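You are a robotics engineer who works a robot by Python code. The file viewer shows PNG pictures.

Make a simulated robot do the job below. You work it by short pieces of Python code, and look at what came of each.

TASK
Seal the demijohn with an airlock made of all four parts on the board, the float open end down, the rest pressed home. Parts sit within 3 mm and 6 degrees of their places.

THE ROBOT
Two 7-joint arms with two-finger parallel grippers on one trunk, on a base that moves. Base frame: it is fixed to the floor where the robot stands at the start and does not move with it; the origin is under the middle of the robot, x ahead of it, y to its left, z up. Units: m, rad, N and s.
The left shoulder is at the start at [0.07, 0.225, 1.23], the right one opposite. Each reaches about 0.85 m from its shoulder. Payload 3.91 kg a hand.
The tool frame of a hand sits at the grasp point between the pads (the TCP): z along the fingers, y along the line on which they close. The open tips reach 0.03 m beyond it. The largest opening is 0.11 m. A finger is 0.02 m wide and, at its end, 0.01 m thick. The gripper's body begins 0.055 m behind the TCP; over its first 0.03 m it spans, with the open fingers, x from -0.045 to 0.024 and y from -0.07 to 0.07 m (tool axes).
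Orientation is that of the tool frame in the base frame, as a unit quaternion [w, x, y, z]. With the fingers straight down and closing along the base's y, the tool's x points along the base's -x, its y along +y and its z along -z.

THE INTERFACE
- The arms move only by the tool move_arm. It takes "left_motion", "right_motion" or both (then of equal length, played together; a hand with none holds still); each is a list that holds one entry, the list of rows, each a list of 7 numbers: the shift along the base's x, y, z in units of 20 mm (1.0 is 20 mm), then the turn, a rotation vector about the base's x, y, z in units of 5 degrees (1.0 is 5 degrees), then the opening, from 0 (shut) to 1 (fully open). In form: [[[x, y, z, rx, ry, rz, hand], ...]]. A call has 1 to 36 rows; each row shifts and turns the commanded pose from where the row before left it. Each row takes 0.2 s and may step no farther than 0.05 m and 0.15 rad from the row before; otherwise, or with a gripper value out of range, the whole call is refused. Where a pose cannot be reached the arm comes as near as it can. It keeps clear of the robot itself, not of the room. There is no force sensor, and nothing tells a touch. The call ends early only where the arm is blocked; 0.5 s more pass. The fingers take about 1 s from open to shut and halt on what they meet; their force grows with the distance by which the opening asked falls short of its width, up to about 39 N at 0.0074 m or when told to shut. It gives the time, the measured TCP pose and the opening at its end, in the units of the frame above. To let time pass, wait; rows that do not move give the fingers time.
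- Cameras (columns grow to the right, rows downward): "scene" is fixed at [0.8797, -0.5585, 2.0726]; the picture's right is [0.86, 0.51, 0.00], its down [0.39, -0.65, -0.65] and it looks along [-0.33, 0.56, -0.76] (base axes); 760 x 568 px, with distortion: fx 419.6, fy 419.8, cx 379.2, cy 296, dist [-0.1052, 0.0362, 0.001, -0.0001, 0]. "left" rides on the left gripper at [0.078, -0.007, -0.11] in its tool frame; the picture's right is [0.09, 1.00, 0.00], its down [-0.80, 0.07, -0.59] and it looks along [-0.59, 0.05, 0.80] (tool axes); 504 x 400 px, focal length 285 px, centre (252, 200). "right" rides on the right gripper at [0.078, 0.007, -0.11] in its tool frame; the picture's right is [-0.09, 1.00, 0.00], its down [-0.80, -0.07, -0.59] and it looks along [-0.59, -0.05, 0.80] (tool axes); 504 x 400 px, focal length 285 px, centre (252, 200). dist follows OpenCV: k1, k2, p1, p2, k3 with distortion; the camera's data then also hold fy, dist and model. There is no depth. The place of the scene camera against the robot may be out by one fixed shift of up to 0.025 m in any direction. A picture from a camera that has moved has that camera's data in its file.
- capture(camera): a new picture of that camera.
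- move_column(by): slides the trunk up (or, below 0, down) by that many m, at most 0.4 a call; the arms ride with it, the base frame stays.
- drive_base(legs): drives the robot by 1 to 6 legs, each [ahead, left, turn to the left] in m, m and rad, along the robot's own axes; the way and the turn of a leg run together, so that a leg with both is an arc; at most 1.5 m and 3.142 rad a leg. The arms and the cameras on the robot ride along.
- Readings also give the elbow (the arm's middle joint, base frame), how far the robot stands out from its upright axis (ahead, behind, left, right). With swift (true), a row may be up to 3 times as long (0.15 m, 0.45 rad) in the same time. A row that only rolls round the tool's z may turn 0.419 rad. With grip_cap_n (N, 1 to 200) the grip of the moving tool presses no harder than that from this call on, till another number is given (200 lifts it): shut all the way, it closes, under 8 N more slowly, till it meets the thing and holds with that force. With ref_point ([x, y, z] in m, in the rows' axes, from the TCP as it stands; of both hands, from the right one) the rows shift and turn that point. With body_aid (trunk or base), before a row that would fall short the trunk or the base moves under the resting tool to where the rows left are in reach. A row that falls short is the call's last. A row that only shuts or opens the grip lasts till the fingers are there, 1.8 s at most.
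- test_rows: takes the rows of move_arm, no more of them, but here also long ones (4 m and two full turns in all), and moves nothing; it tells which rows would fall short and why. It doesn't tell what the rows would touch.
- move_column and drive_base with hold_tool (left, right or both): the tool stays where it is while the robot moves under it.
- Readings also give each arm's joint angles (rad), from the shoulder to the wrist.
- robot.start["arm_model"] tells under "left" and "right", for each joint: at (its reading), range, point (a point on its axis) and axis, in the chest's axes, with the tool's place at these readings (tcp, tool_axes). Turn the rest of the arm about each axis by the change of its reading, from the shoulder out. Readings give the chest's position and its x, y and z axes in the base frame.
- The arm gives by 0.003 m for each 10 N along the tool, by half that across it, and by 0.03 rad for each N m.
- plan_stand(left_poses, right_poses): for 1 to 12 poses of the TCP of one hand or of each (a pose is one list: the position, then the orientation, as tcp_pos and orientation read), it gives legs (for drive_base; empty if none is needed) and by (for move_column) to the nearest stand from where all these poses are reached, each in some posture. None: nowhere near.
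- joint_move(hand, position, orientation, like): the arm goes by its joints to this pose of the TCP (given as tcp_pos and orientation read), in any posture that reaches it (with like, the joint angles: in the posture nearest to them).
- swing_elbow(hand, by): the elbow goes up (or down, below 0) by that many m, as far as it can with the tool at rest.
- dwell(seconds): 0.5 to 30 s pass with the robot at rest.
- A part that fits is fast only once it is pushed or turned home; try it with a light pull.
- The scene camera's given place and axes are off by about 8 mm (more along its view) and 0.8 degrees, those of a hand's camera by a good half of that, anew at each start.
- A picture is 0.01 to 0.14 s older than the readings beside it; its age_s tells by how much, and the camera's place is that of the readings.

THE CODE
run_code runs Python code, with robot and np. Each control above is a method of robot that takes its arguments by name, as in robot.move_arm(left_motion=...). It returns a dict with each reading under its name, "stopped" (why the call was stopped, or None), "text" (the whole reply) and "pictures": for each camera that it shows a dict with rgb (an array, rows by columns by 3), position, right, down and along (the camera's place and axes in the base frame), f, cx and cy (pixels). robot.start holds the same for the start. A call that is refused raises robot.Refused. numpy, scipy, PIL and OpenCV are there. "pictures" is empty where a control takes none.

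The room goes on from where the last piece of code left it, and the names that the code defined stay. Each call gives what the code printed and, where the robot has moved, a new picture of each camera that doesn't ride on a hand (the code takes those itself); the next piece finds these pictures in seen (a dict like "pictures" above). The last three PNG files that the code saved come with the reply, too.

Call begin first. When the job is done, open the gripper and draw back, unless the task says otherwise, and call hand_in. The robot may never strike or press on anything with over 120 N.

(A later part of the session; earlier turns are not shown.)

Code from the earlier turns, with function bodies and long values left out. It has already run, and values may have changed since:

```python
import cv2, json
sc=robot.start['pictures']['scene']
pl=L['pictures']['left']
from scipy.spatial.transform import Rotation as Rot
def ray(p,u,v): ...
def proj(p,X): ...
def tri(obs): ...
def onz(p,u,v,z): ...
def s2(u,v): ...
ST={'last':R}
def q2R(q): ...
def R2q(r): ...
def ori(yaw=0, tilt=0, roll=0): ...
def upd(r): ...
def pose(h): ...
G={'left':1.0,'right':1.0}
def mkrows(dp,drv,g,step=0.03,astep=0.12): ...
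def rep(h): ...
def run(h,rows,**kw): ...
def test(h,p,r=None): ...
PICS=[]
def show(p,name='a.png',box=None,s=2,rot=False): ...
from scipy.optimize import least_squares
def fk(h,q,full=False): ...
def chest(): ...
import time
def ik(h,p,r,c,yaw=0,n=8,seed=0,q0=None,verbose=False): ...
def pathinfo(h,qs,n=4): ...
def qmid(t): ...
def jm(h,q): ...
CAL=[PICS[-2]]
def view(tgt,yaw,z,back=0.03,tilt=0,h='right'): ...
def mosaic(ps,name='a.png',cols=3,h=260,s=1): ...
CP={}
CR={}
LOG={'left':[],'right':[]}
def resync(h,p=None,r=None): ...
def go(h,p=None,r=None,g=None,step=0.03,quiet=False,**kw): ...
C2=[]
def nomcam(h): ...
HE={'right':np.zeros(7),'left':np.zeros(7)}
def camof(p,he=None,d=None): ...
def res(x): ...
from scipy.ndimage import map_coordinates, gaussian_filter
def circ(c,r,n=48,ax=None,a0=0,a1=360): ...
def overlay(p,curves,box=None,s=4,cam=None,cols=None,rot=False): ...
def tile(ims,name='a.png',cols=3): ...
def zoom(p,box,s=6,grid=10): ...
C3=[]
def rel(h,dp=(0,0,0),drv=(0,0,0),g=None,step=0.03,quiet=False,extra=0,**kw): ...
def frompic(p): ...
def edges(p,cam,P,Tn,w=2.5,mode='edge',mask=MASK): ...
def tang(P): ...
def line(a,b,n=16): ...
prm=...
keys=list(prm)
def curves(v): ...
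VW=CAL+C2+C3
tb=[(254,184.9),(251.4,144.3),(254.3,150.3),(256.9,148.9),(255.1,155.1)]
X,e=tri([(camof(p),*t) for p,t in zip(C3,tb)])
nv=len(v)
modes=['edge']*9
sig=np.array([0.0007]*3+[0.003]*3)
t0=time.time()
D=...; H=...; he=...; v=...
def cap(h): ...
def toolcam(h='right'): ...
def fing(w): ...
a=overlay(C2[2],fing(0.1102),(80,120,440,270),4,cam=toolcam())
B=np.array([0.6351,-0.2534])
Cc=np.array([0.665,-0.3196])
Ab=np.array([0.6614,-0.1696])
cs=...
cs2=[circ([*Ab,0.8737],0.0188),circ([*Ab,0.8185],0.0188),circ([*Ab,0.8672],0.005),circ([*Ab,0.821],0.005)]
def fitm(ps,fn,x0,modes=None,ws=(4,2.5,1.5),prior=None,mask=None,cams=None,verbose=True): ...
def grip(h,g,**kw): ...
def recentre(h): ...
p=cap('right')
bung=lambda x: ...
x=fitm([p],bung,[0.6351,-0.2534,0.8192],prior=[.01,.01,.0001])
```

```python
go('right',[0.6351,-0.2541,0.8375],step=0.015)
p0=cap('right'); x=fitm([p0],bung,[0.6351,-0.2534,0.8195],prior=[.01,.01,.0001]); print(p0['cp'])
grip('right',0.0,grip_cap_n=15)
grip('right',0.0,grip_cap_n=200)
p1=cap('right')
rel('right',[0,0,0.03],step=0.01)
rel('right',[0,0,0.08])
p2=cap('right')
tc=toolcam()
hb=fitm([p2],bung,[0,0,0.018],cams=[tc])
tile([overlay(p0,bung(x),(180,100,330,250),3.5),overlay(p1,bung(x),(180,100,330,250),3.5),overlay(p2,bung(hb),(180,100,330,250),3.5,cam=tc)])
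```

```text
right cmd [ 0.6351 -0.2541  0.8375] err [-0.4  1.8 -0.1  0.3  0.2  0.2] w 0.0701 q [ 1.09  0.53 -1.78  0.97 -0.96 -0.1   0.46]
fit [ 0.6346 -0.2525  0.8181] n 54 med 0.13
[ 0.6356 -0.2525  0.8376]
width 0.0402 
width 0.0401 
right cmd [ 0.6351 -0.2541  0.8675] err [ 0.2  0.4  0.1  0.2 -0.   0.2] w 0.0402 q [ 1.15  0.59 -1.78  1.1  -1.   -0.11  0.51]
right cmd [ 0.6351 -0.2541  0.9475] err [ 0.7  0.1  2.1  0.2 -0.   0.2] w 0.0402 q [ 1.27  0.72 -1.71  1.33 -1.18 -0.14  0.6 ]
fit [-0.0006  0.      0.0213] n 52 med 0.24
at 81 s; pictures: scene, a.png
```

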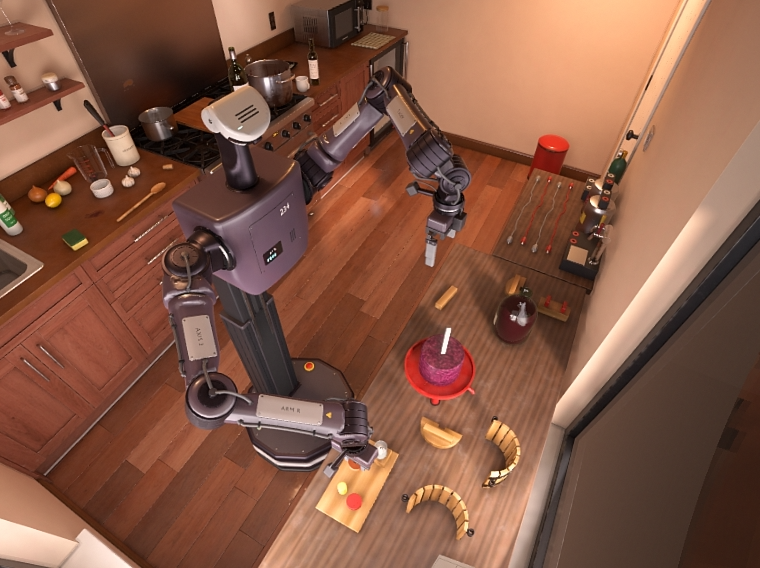

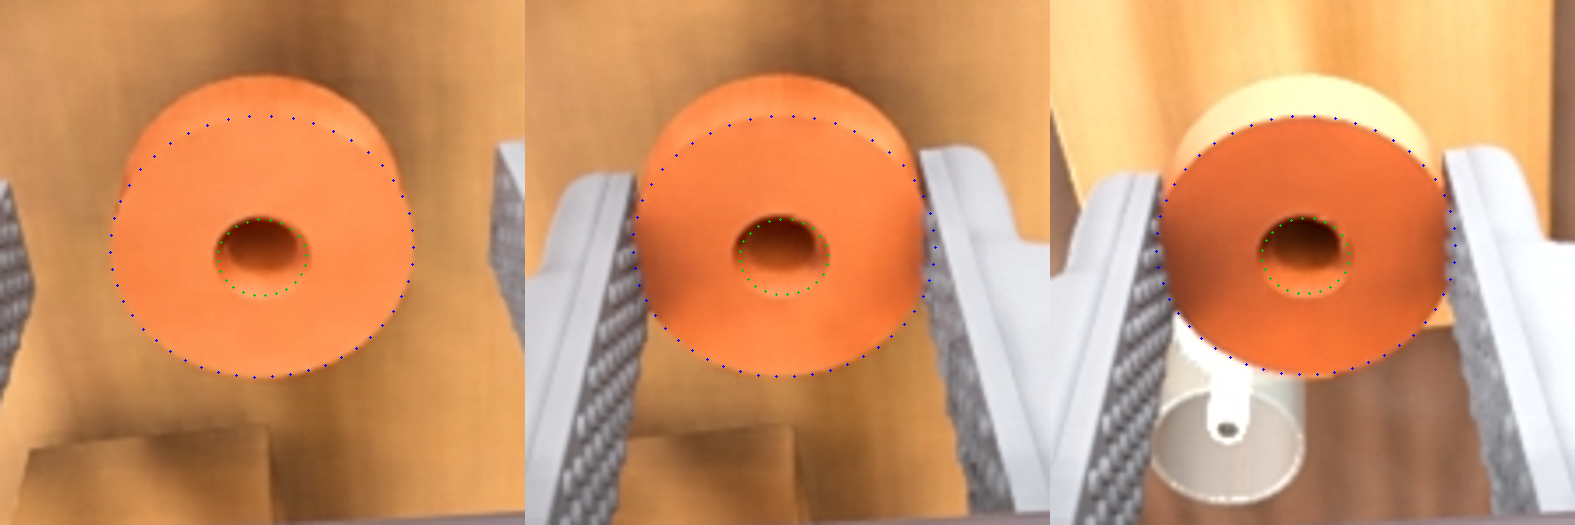

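```python
print(onz(camof(C2[2]),573/1.5,5/1.5,0.775),onz(camof(C2[2]),540/1.5,340/1.5,0.775))
print([onz(pl,u,v,0.775) for u,v in [(10,37),(250,47),(490,55)]])
go('right',[0.56,-0.27,1.05],ori(60))
go('right',[0.50,-0.30,1.16],ori(30))
QE=np.array([1.5,0.9,-1.8,1.4,-1.2,0.1,1.0])
for cz in (1.40,1.44):
  for yaw in (0.3,0.6,0.9):
   for dy in (-0.1,0.05):
    off=Rot.from_euler('z',yaw).apply([0.07,-0.225,0]); c=[0.14,0.51-off[1]+dy,cz]
    print(cz,yaw,np.round(c,2))
    for z in (1.02,1.17):
        for o in ik('right',[0.83,0.51,z],ori(45),c,yaw=yaw,n=1,q0=QE): print('  ',z,round(o[0],2),o[1].round(2),o[2].round(2))
```

```text
[ 0.5261 -0.3729  0.775 ] [ 0.5107 -0.1332  0.775 ]
[array([ 0.5141, -0.2047,  0.775 ]), array([0.4945, 0.1847, 0.775 ]), array([0.4713, 0.5877, 0.775 ])]
right cmd [ 0.56 -0.27  1.05] err [ 0.4 -0.4  1.5 -0.1 -0.3  0. ] w 0.0402 q [ 1.5   1.01 -1.76  1.85 -1.34 -0.11  1.35]
right cmd [ 0.5  -0.3   1.16] err [-2.4  0.7  1.4 -0.3 -0.1 -0.1] w 0.0402 q [ 2.15  1.21 -2.13  2.18 -1.45  0.15  1.97]
1.4 0.3 [0.14 0.6  1.4 ]
   1.02 0.29 [ 1.5   0.33 -2.1   0.61 -1.18  0.4   1.46] [ 0.35 -0.31 -0.03]
   1.17 0.21 [ 1.89  0.38 -2.33  0.88 -1.26  0.64  1.57] [ 0.34 -0.32  0.08]
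1.4 0.3 [0.14 0.75 1.4 ]
   1.02 0.28 [ 1.49  0.64 -2.03  0.69 -1.19  0.34  1.21] [ 0.31 -0.39 -0.03]
   1.17 0.15 [ 1.93  0.67 -2.34  0.91 -1.32  0.55  1.28] [ 0.3  -0.4   0.07]
1.4 0.6 [0.14 0.56 1.4 ]
   1.02 0.27 [ 1.52  0.86 -1.95  1.06 -1.19  0.17  1.62] [ 0.27 -0.44 -0.02]
   1.17 0.13 [ 2.03  0.86 -2.29  1.22 -1.33  0.4   1.69] [ 0.26 -0.44  0.08]
1.4 0.6 [0.14 0.71 1.4 ]
   1.02 0.25 [ 1.46  1.19 -1.84  1.1  -1.21  0.13  1.33] [ 0.19 -0.5  -0.02]
   1.17 0.0 [ 2.14  1.19 -2.29  1.23 -1.47  0.25  1.36] [ 0.18 -0.5   0.06]
1.4 0.9 [0.14 0.5  1.4 ]
   1.02 0.24 [ 1.42  1.27 -1.78  1.27 -1.22  0.06  1.7 ] [ 0.17 -0.51 -0.02]
   1.17 0.0 [ 2.27  1.26 -2.39  1.39 -1.47  0.22  1.75] [ 0.16 -0.51  0.06]
1.4 0.9 [0.14 0.65 1.4 ]
   1.02 0.56 [-0.41  1.78 -0.29  1.4  -0.91  0.3   1.63] [ 0.1  -0.52  0.04]
   1.17 0.44 [-0.04  2.13 -0.57  1.57 -0.97  0.56  1.7 ] [ 0.09 -0.48  0.15]
1.44 0.3 [0.14 0.6  1.44]
   1.02 0.37 [ 1.41  0.26 -2.18  0.48 -1.09  0.48  1.47] [ 0.35 -0.29 -0.06]
   1.17 0.22 [ 1.79  0.39 -2.26  0.85 -1.24  0.55  1.56] [ 0.34 -0.33  0.05]
1.44 0.3 [0.14 0.75 1.44]
   1.02 0.33 [ 1.39  0.57 -2.02  0.54 -1.13  0.37  1.18] [ 0.32 -0.37 -0.05]
   1.17 0.18 [ 1.82  0.69 -2.25  0.89 -1.29  0.47  1.28] [ 0.3  -0.4   0.05]
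1.44 0.6 [0.14 0.56 1.44]
   1.02 0.31 [ 1.39  0.82 -1.86  0.96 -1.15  0.13  1.57] [ 0.28 -0.43 -0.04]
   1.17 0.17 [ 1.9   0.88 -2.2   1.21 -1.3   0.33  1.69] [ 0.26 -0.45  0.06]
1.44 0.6 [0.14 0.71 1.44]
   1.02 0.32 [ 1.3   1.14 -1.75  1.02 -1.15  0.12  1.31] [ 0.2  -0.49 -0.04]
   1.17 0.05 [ 1.94  1.22 -2.14  1.22 -1.41  0.19  1.36] [ 0.18 -0.5   0.03]
1.44 0.9 [0.14 0.5  1.44]
   1.02 0.32 [ 1.25  1.22 -1.69  1.19 -1.15  0.05  1.68] [ 0.18 -0.5  -0.04]
   1.17 0.02 [ 1.95  1.31 -2.09  1.37 -1.45  0.13  1.73] [ 0.16 -0.51  0.03]
1.44 0.9 [0.14 0.65 1.44]
   1.02 0.4 [ 0.64  1.52 -1.16  1.27 -1.07  0.11  1.45] [ 0.09 -0.52 -0.02]
   1.17 0.51 [-0.09  2.05 -0.56  1.55 -0.92  0.49  1.71] [ 0.09 -0.5   0.13]
at 84 s; pictures: scene
```

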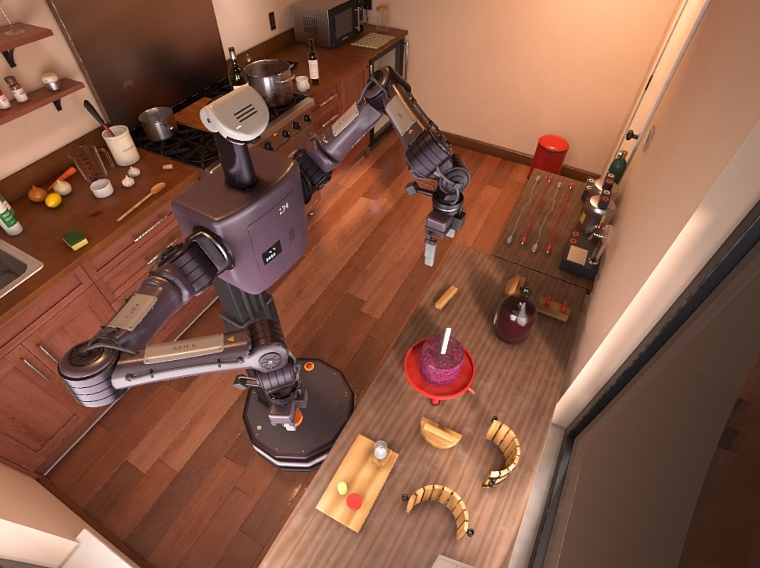

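```python
r=upd(robot.move_column(by=0.035))
def drive_to(x,y,th):
    bx,by,bt=ST['last']['robot x, y, heading']
    d=Rot.from_euler('z',-bt).apply([x-bx,y-by,0])
    legs=[]
    if np.hypot(d[0],d[1])>0.003: legs.append([float(d[0]),float(d[1]),0.0])
    if abs(th-bt)>0.01: legs.append([0.0,0.0,float(th-bt)])
    r=upd(robot.drive_base(legs=legs)); resync('right'); resync('left')
    print('base',r['robot x, y, heading'],r['stopped'],[l for l in r['text'].split('\n') if 'bump' in l or 'short' in l]); rep('right'); rep('left'); return r
drive_to(0.14,0.56,0.55)
p=cap('right'); show(p)
```

```text
base [0.1318, 0.5471, 0.57] None []
right tcp [0.6181 0.5009 1.1972] yaw,tilt,roll [62.52 -0.    0.  ] w 0.0402 stopped None
left tcp [0.4544 0.971  1.4009] yaw,tilt,roll [32.52  0.03  0.11] w 0.11 stopped None
at 90 s; pictures: scene, a.png
```

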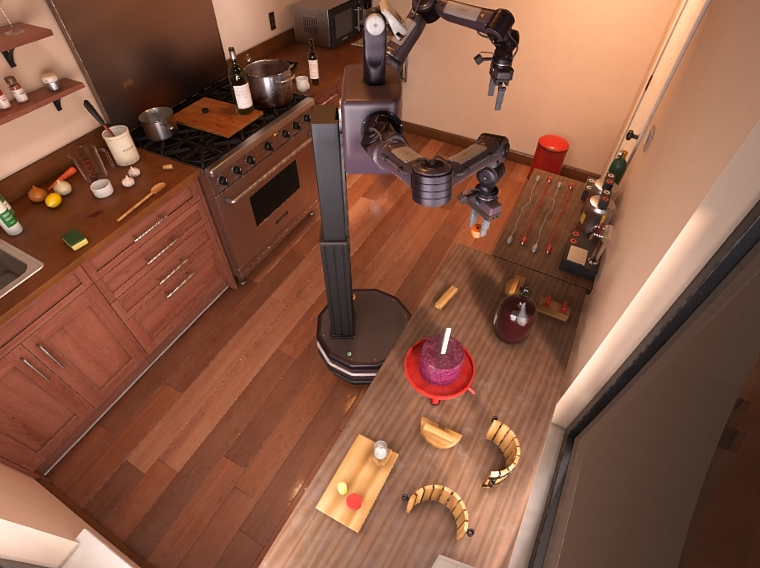

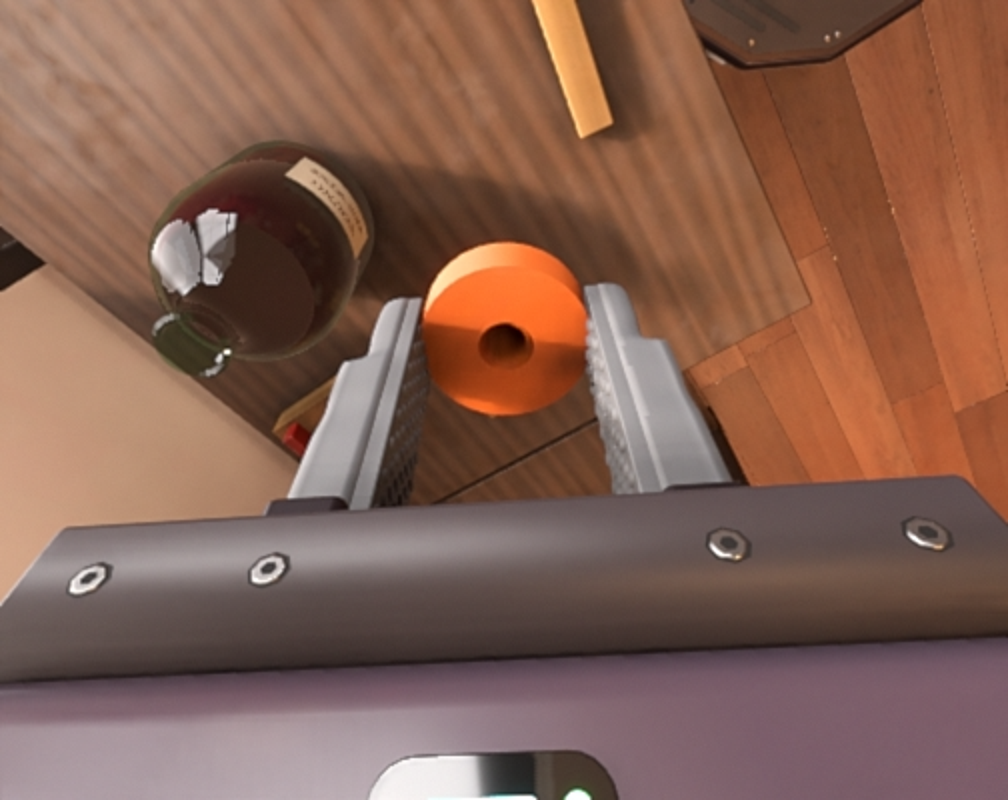

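```python
X,e=tri([(camof(p),96,175),(sc,*s2(945,125))]); print(X,e)
pD0=p
go('right',[0.70,0.50,1.16],ori(20))
p=cap('right'); show(p)
```

```text
[0.8348 0.492  1.0066] [0.0035, 0.0035]
right cmd [0.7  0.5  1.16] err [ 0.1  2.9 -0.8  0.1 -0.3  0.1] w 0.0402 q [ 2.    1.13 -2.14  1.85 -1.35  0.12  2.47]
at 92 s; pictures: scene, a.png
```

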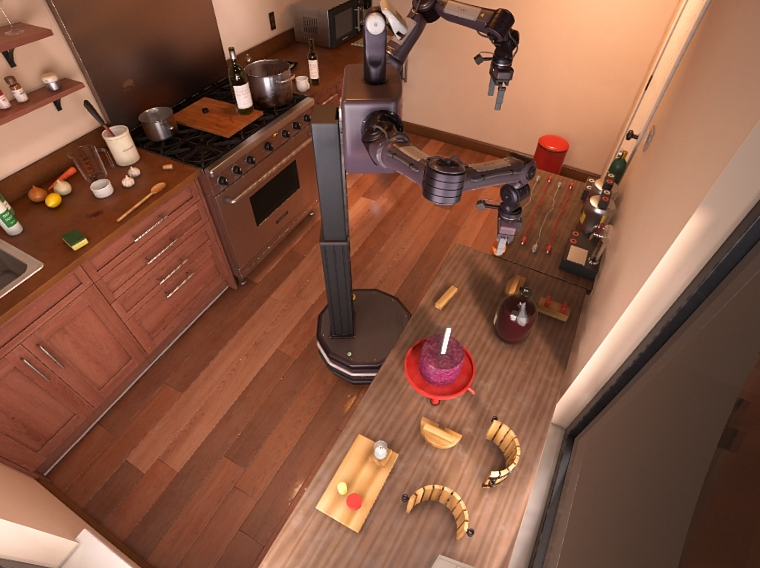

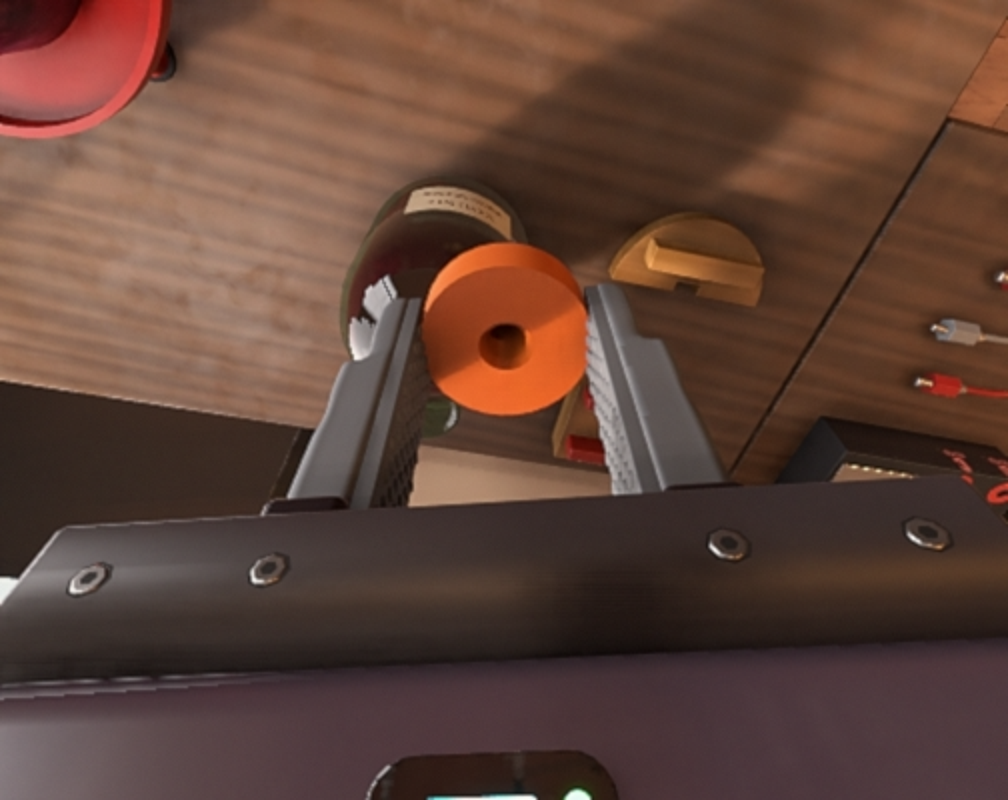

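```python
M0=np.array([0.835,0.492,1.007])
DV=[]
def view(tgt,yaw,z,back=0.03,tilt=0,h='right',side=0):
    Rz=Rot.from_euler('z',yaw,degrees=True)
    p=np.array([tgt[0],tgt[1],z])-Rz.apply([back,-side,0])
    go(h,p,ori(yaw,tilt)); return cap(h)
for yaw,z,back in [(10,1.12,-0.005),(60,1.11,-0.01),(120,1.11,-0.01),(180,1.11,-0.01),(240,1.11,-0.01)]:
    DV.append(view(M0,yaw,z,back))
def zc(p,X,hw=55,s=4.5,gain=1.0):
    u=proj(camof(p),X)[0].astype(int); im=zoom(p,(u[0]-hw,u[1]-hw,u[0]+hw,u[1]+hw),s,20)
    return np.clip(255*(im/255.)**gain,0,255).astype(np.uint8)
tile([zc(p,M0,gain=0.7) for p in DV])
```

```text
right cmd [0.8399 0.4929 1.12  ] err [ 0.5  0.7 -1.6  0.1 -0.2  0.2] w 0.0402 q [ 1.8   0.83 -2.2   1.14 -1.21  0.32  2.28]
right cmd [0.84   0.5007 1.11  ] err [ 0.2  0.   0.7  0.1 -0.1  0.3] w 0.0402 q [ 1.78  0.8  -2.21  1.12 -1.18  0.33  1.43]
right cmd [0.83   0.5007 1.11  ] err [-0.7  2.2 -1.5  0.2  0.3 -0.3] w 0.0402 q [ 1.8   0.83 -2.21  1.18 -1.18  0.32  0.41]
right cmd [0.825 0.492 1.11 ] err [-2.5  0.3 -0.8  0.1  0.2 -0.1] w 0.0402 q [ 1.78  0.87 -2.17  1.22 -1.2   0.28 -0.65]
right cmd [0.83   0.4833 1.11  ] err [-0.8  2.1 -1.5  0.1  0.5  0. ] w 0.0402 q [ 1.84  0.86 -2.26  1.21 -1.16  0.34 -1.7 ]
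at 103 s; pictures: scene, a.png
```

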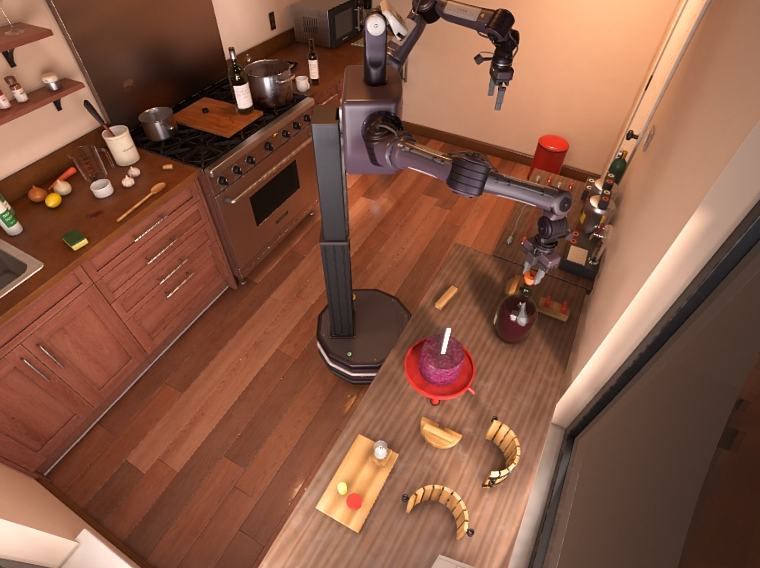

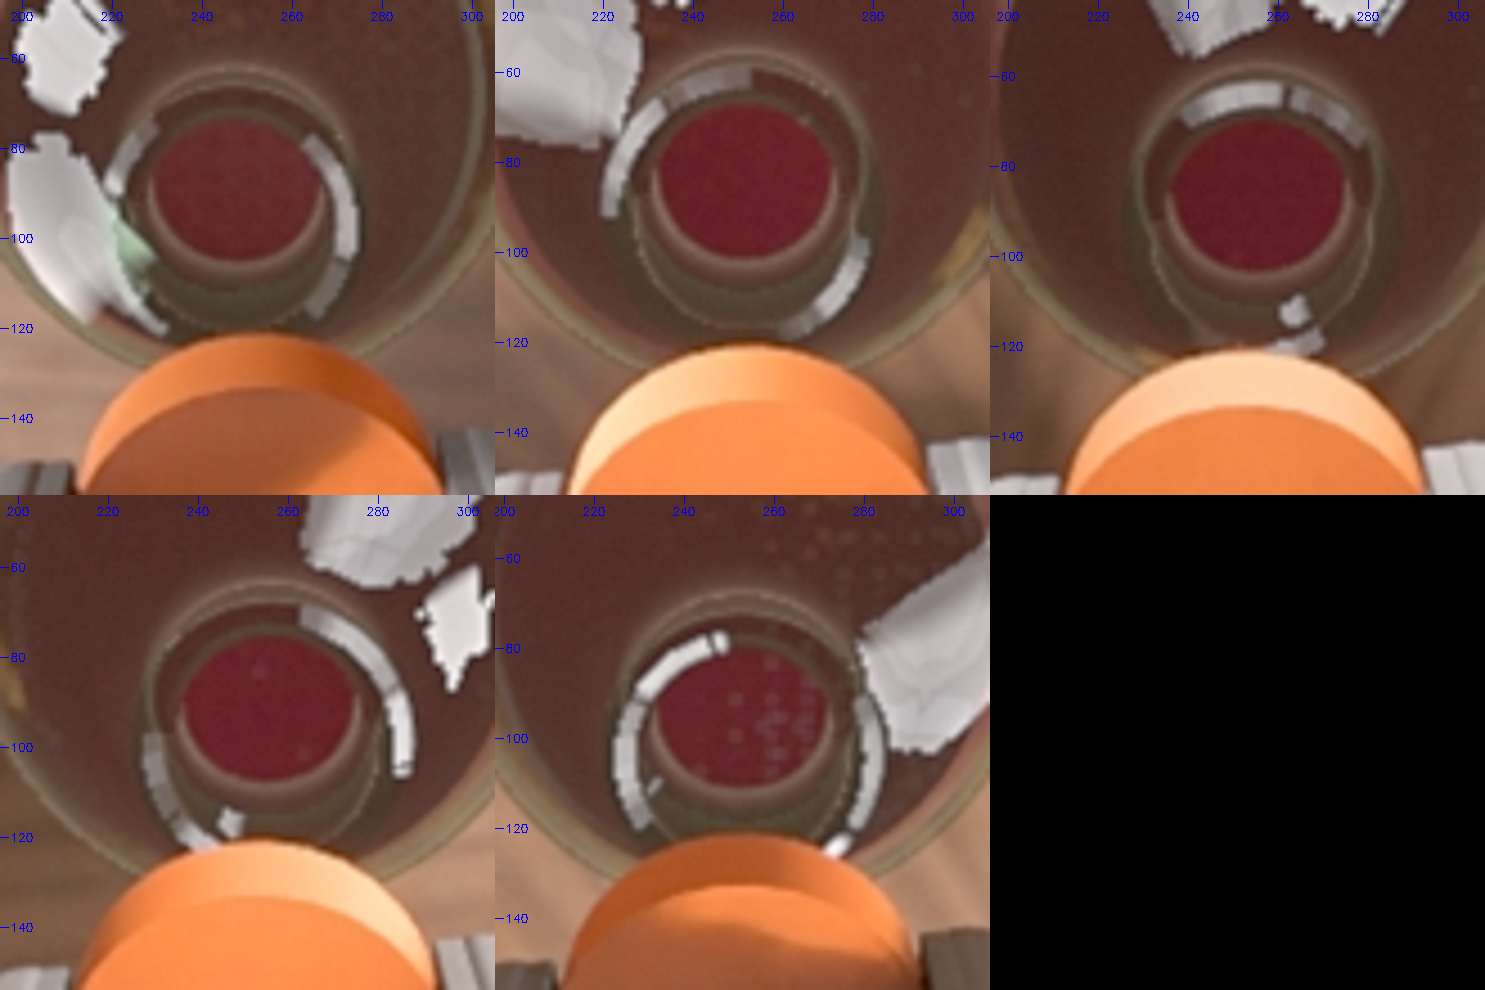

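```python
recentre('right')
from scipy.ndimage import label
def redpatch(p,X):
    u=proj(camof(p),X)[0]; im=gaussian_filter(p['rgb'].astype(float),(0.8,0.8,0))
    rr=(im[...,0]-im[...,1])/(im.sum(-1)+10)
    c=rr[int(u[1])-8:int(u[1])-2,int(u[0])-4:int(u[0])+4].mean()
    up=cv2.resize(rr,None,fx=4,fy=4,interpolation=cv2.INTER_CUBIC)
    l,n=label(up>c*0.68); m=(l==l[int(u[1]-5)*4,int(u[0])*4]).astype(np.uint8)
    cn=max(cv2.findContours(m,cv2.RETR_EXTERNAL,cv2.CHAIN_APPROX_NONE)[0],key=len)[:,0]
    return (cn[::4]+0.5)/4
CN=[redpatch(p,M0) for p in DV]
def resd(x):
    r=[]
    for p,cn in zip(DV,CN):
        cam=camof(p); d=np.array([ray(cam,*u)[1] for u in cn]); o=cam['position']
        a=o+d*((x[2]-o[2])/d[:,2])[:,None]; b=o+d*((x[4]-o[2])/d[:,2])[:,None]
        r.append(np.maximum(np.linalg.norm(a[:,:2]-x[:2],axis=1)-x[3],np.linalg.norm(b[:,:2]-x[:2],axis=1)-x[5]))
    return np.concatenate(r)*1000
s=least_squares(resd,[0.835,0.492,1.005,0.016,0.97,0.016],loss='cauchy',f_scale=0.4,x_scale=0.001); print(s.x,np.median(abs(s.fun)))
NK=s.x
for p,cn in zip(DV,CN):
    print(tri([(camof(p),*cn.mean(0))] +[(camof(q),*c.mean(0)) for q,c in zip(DV,CN)])[0]); break
tile([overlay(p,[circ(NK[:3],NK[3]),circ([NK[0],NK[1],NK[4]],NK[5])],(205,50,300,135),5) for p in DV])
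test('left',[0.56,0.70,1.20],ori(-20,30))
test('left',[0.64,0.62,1.03],ori(-33,50))
```

```text
offset [-0.54  1.38 -0.92  0.11  0.06  0.04]
[0.8326 0.4893 0.998  0.0154 0.9733 0.015 ] 0.16848079432224378
[0.8326 0.4891 0.9802]
every row is in reach
every row is in reach
at 103 s; pictures: scene, a.png
```

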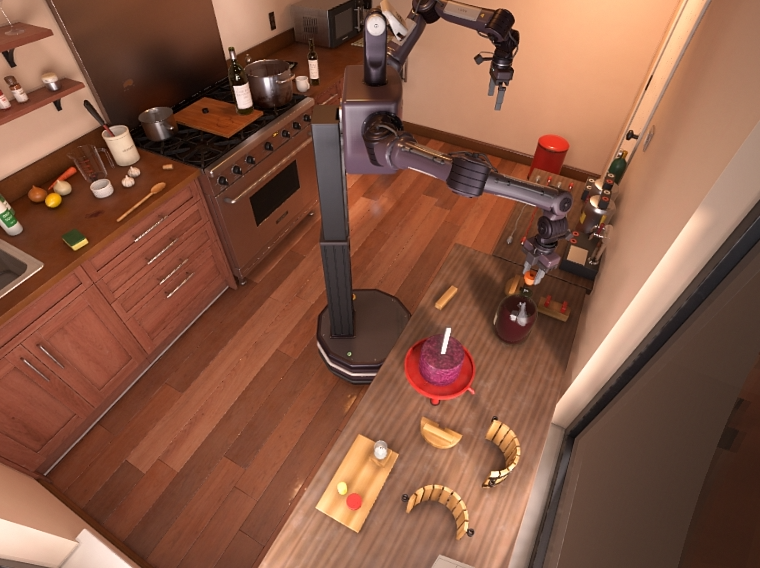

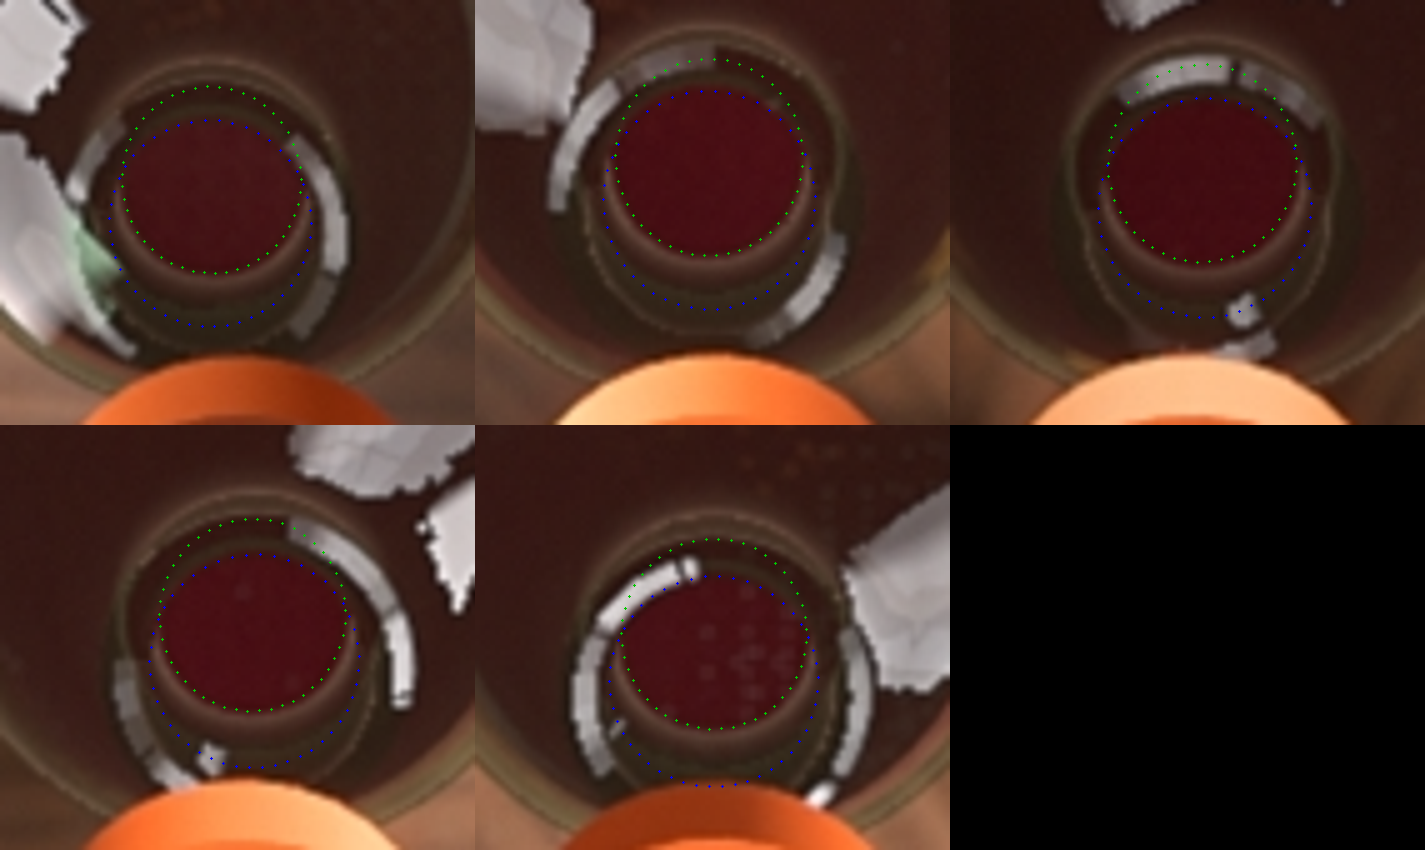

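```python
N=np.array([0.8326,0.4892])
go('right',[*N,1.085],ori(147))
go('left',[0.56,0.70,1.20],ori(-20,30))
go('left',[0.66,0.605,1.03],ori(-33,50))
pL=cap('left'); show(pL,s=2.5,rot=True)
```

```text
right cmd [0.8326 0.4892 1.085 ] err [ 0.  -1.1 -0.3  0.3  0.   0.4] w 0.0402 q [ 1.6   0.89 -1.92  1.11 -1.28  0.16 -0.19]
left cmd [0.56 0.7  1.2 ] err [-0.8  0.7  1.1 -0.1  0.2 -0.3] w 0.11 q [ 2.08  0.17 -2.06  1.95 -0.67 -0.07  2.44]
left cmd [0.66  0.605 1.03 ] err [-1.1  1.7  1.1  0.1  0.4 -0.1] w 0.11 q [ 1.41 -0.08 -2.2   1.34 -0.09 -0.26  1.76]
at 112 s; pictures: scene, a.png
```

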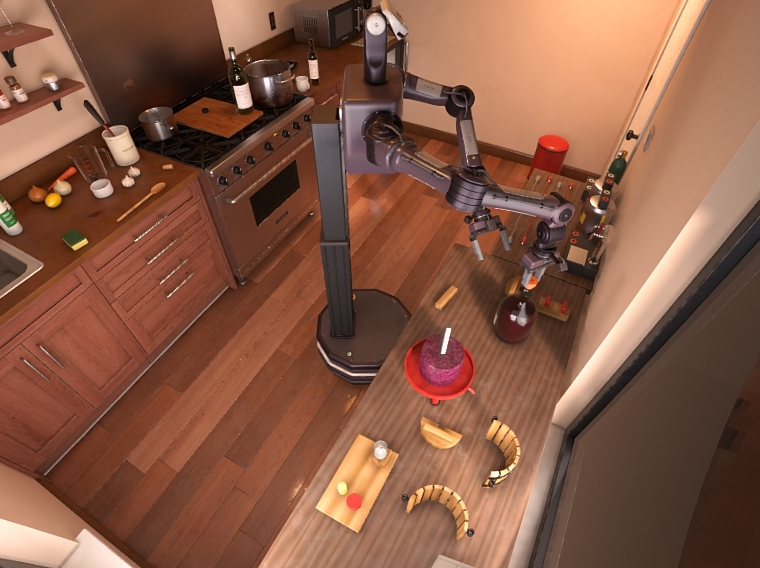

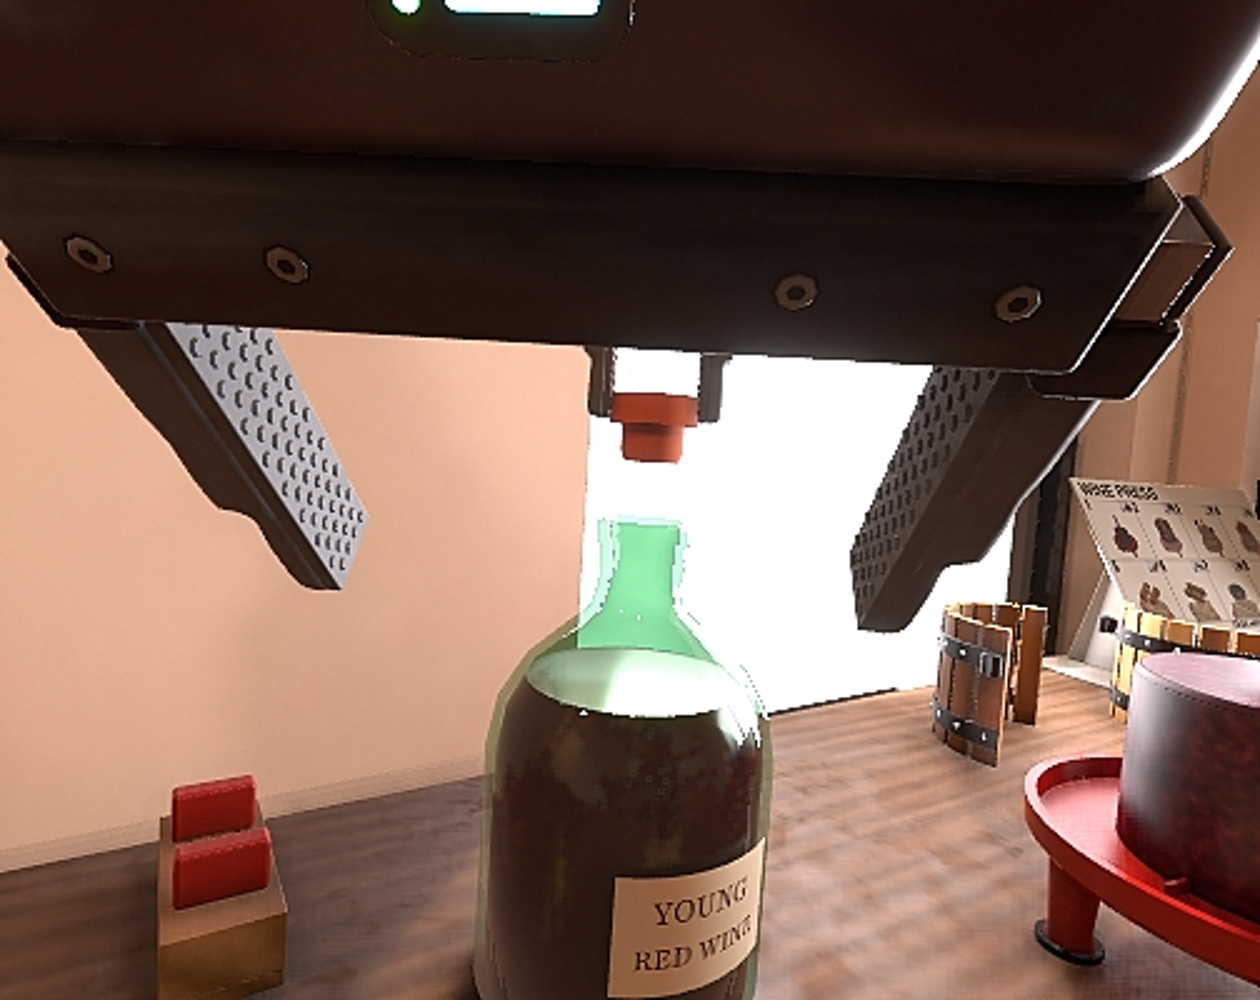

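```python
def sideview(yaw,dist=0.135,z=1.022,tilt=62):
    d=Rot.from_euler('z',yaw,degrees=True).apply([1,0,0]); return np.array([N[0],N[1],z])-d*dist,ori(yaw,tilt)
test('left',*sideview(-15))
go('left',*sideview(-15))
go('right',None,ori(165))
pL=cap('left'); show(pL,s=2.5,rot=True)
```

```text
every row is in reach
left cmd [0.7022 0.5241 1.022 ] err [-0.1 -0.2 -0.5  0.1  0.1 -0.3] w 0.11 q [ 1.05 -0.31 -2.05  1.01  0.1  -0.59  1.57]
right cmd [0.8326 0.4892 1.085 ] err [ 0.1 -1.1  0.   0.3  0.2  0.2] w 0.0402 q [ 1.63  0.88 -1.98  1.12 -1.25  0.19 -0.48]
at 115 s; pictures: scene, a.png
```

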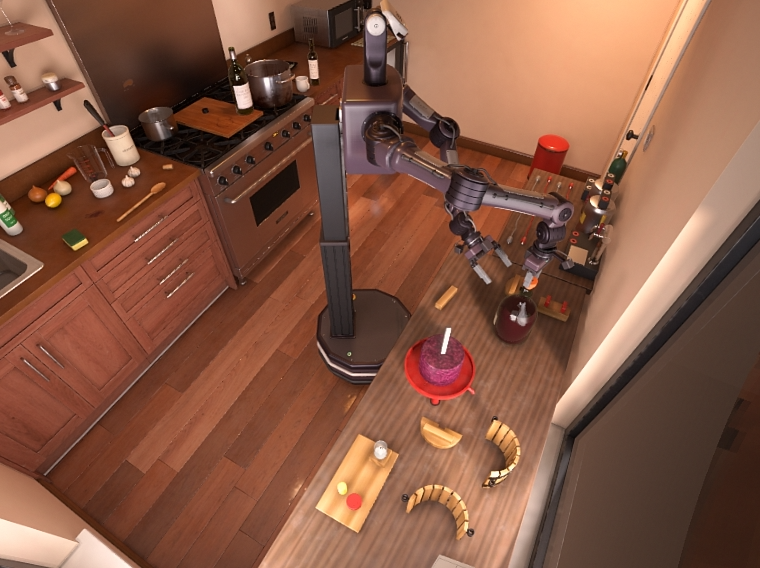

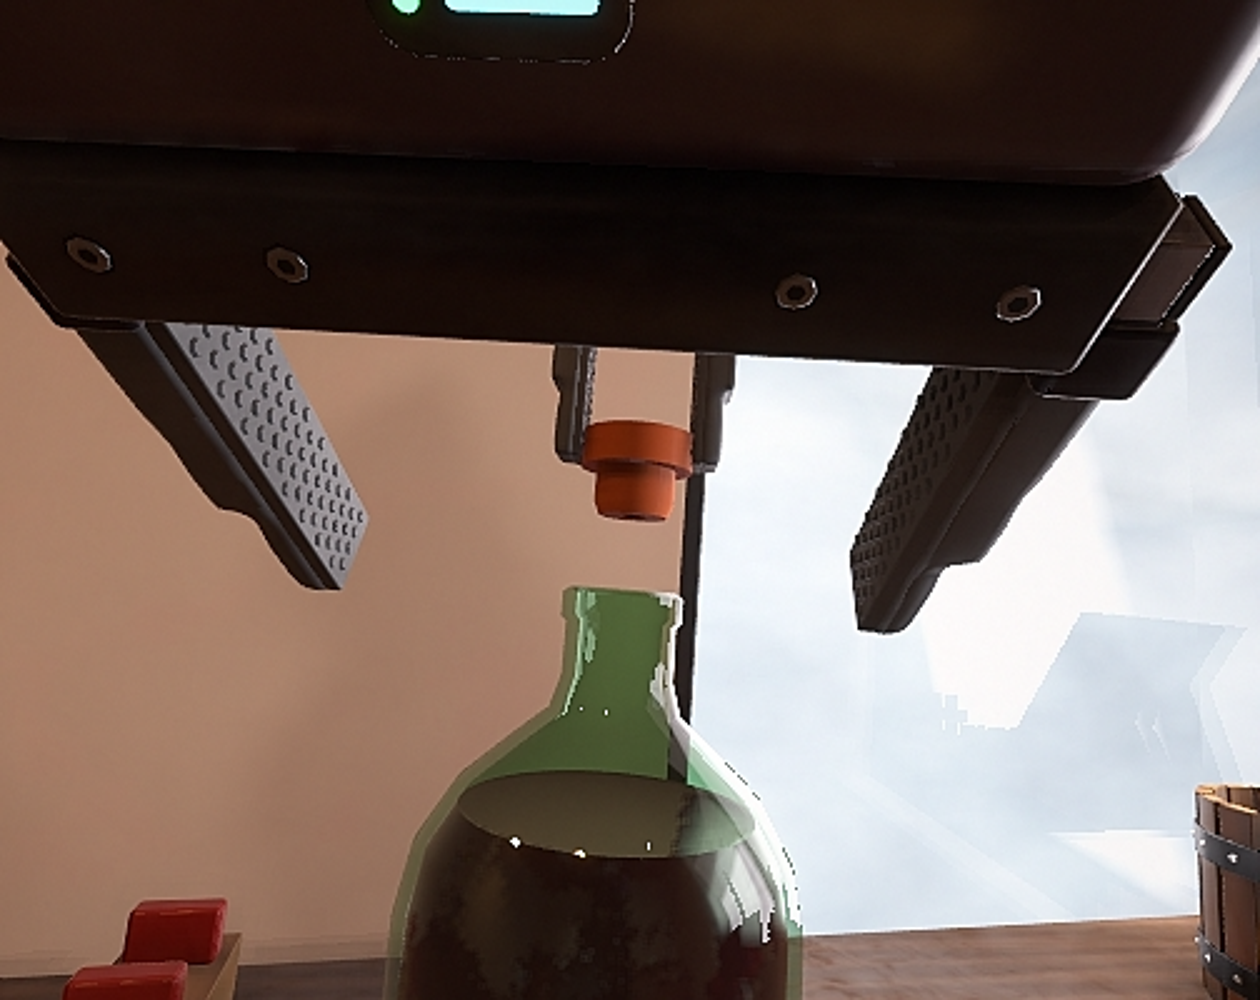

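```python
def ortho(p,c,z0,z1,hw=0.04,s=8,gain=0.75,grid=True,ret=False):
    cam=camof(p); d=np.array([c[0],c[1],0])-cam['position']; d[2]=0; d/=np.linalg.norm(d); rt=np.cross(d,[0,0,1])
    xs=(np.arange(int(2*hw*1000*s))+0.5)/s/1000-hw; zs=z1-(np.arange(int((z1-z0)*1000*s))+0.5)/s/1000
    P=np.array([c[0],c[1],0])+xs[None,:,None]*rt+zs[:,None,None]*np.array([0,0,1])
    U=proj(cam,P.reshape(-1,3)).reshape(len(zs),len(xs),2).astype(np.float32)-0.5
    im=cv2.remap(p['rgb'],U[...,0],U[...,1],cv2.INTER_CUBIC); im=np.clip(255*(im/255.)**gain,0,255).astype(np.uint8)
    if grid:
        for z in np.arange(np.ceil(z0*200)/200,z1,0.005):
            y=int((z1-z)*1000*s); big=round(z*1000)%10==0; cv2.line(im,(0,y),(22 if big else 10,y),(0,0,255),1); cv2.line(im,(im.shape[1]-(22 if big else 10),y),(im.shape[1],y),(0,0,255),1)
            if big: cv2.putText(im,str(round(z*1000)),(24,y+4),0,0.42,(0,0,255),1)
        for x in range(-int(hw*100)*10,int(hw*1000)+1,10):
            X=int((x+hw*1000)*s); cv2.line(im,(X,0),(X,14),(0,0,255),1); cv2.line(im,(X,im.shape[0]-14),(X,im.shape[0]),(0,0,255),1)
        X=int(hw*1000*s); im[::6,X]=(0,0,255)
    return im
go('right',[*N,1.065],step=0.01)
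pL2=cap('left'); pr_=cap('right')
tile([ortho(pL,N,0.95,1.085),ortho(pL2,N,0.95,1.085)],cols=2)
show(pr_,'b.png',(150,40,350,240),4)
print(pr_['cp'])
```

```text
right cmd [0.8326 0.4892 1.065 ] err [-0.8 -0.7 -0.1  0.3  0.2  0.1] w 0.0402 q [ 1.58  0.87 -1.98  1.1  -1.21  0.19 -0.48]
[0.8319 0.4883 1.0647]
at 116 s; pictures: scene, a.png, b.png
```

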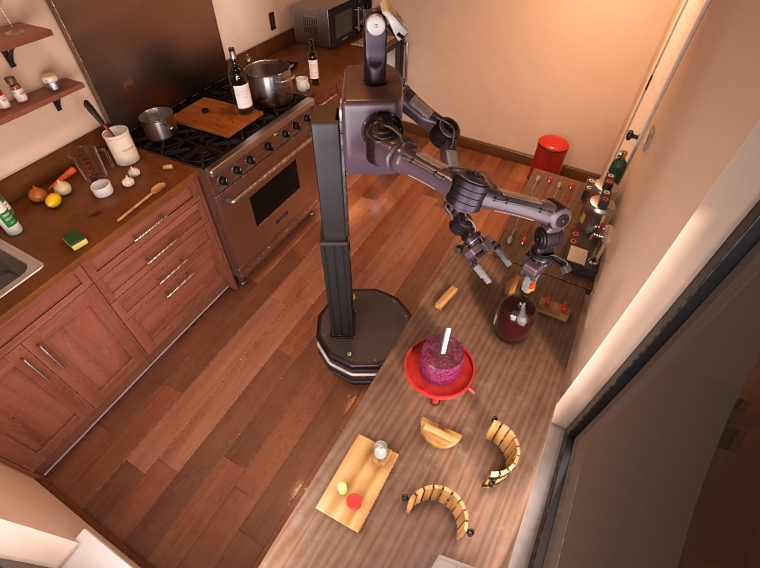

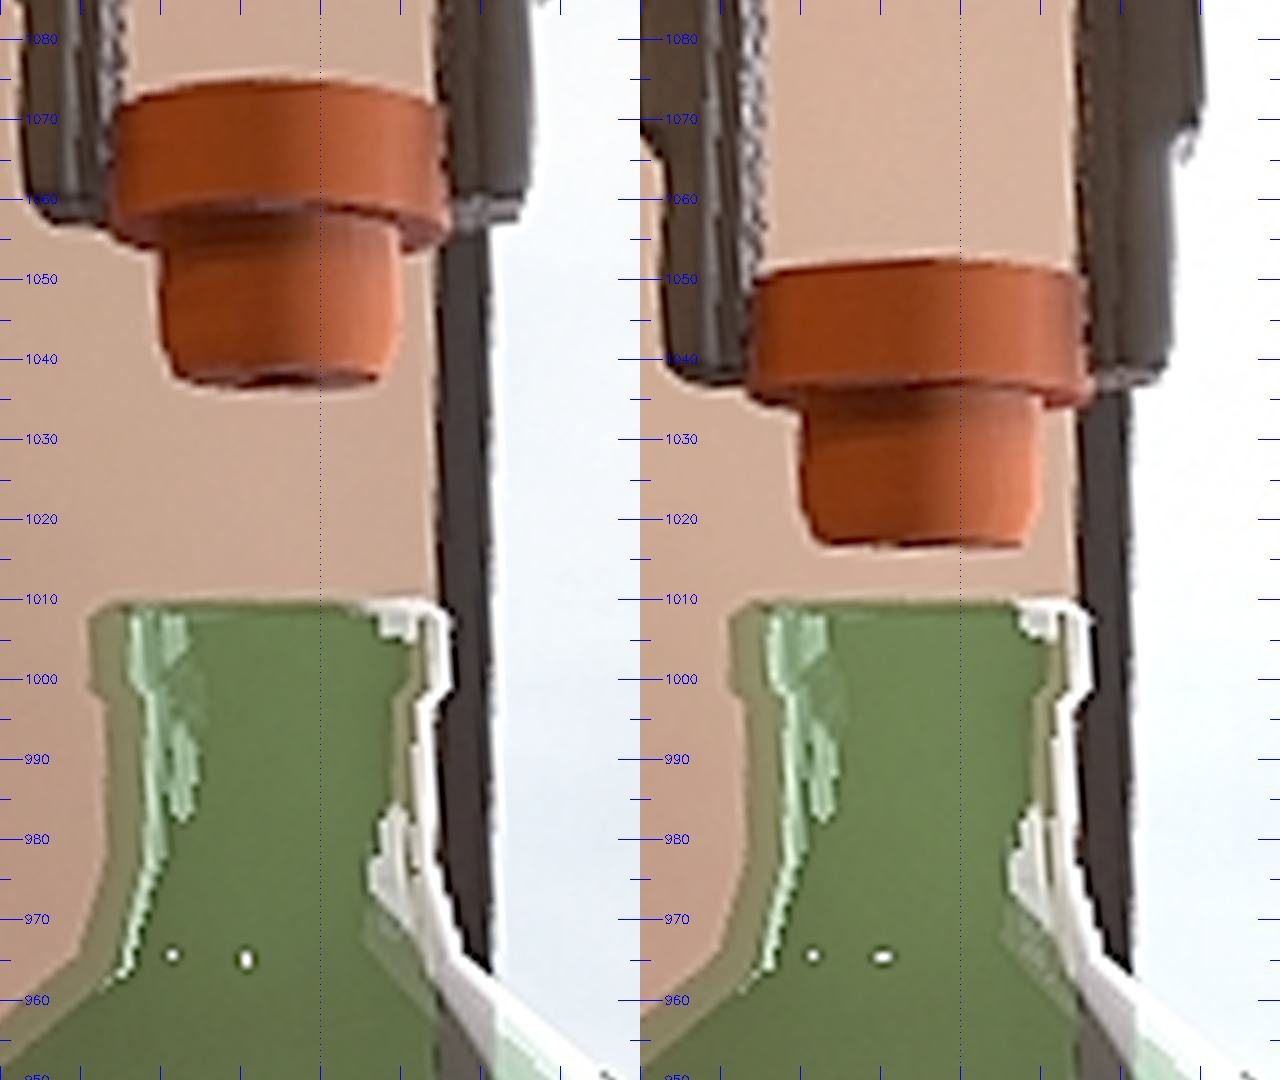

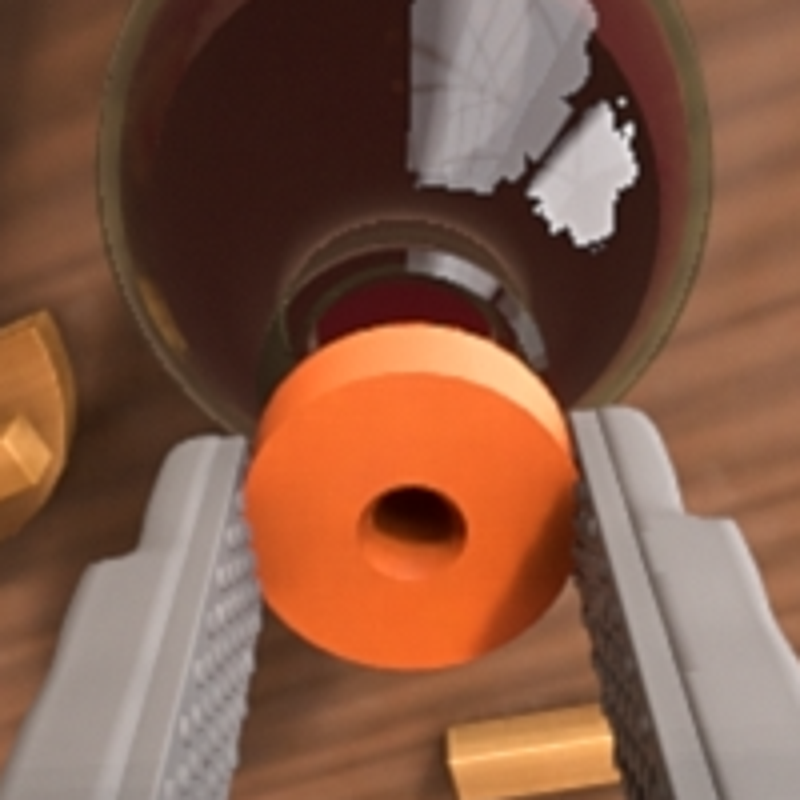

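```python
rel('right',[0.0007,0.0009,-0.005],step=0.003)
ims=[ortho(cap('left'),N,0.97,1.07,s=6)]
for z in (1.052,1.044,1.039):
    rel('right',[0,0,z-CP['right'][2]],step=0.002); ims.append(ortho(cap('left'),N,0.97,1.07,s=6))
tile(ims,cols=2)
pr_=cap('right'); print(pr_['cp']); show(pr_,'b.png',(150,40,350,240),4)
```

```text
right cmd [0.8333 0.4901 1.06  ] err [-0.5 -0.7 -1.   0.3  0.2  0.1] w 0.0402 q [ 1.57  0.86 -1.98  1.08 -1.2   0.19 -0.48]
right cmd [0.8333 0.4901 1.052 ] err [-0.3 -1.1 -1.2  0.3  0.2  0.1] w 0.0402 q [ 1.55  0.85 -1.98  1.07 -1.18  0.19 -0.48]
right cmd [0.8333 0.4901 1.044 ] err [-0.7 -1.   0.3  0.3  0.3  0.1] w 0.0402 q [ 1.53  0.84 -1.98  1.05 -1.17  0.19 -0.49]
right cmd [0.8333 0.4901 1.039 ] err [-1.2 -1.5 -0.1  0.5  0.3  0.2] w 0.0402 q [ 1.52  0.84 -1.98  1.05 -1.15  0.2  -0.49]
[0.8323 0.4885 1.0391]
at 121 s; pictures: scene, a.png, b.png
```

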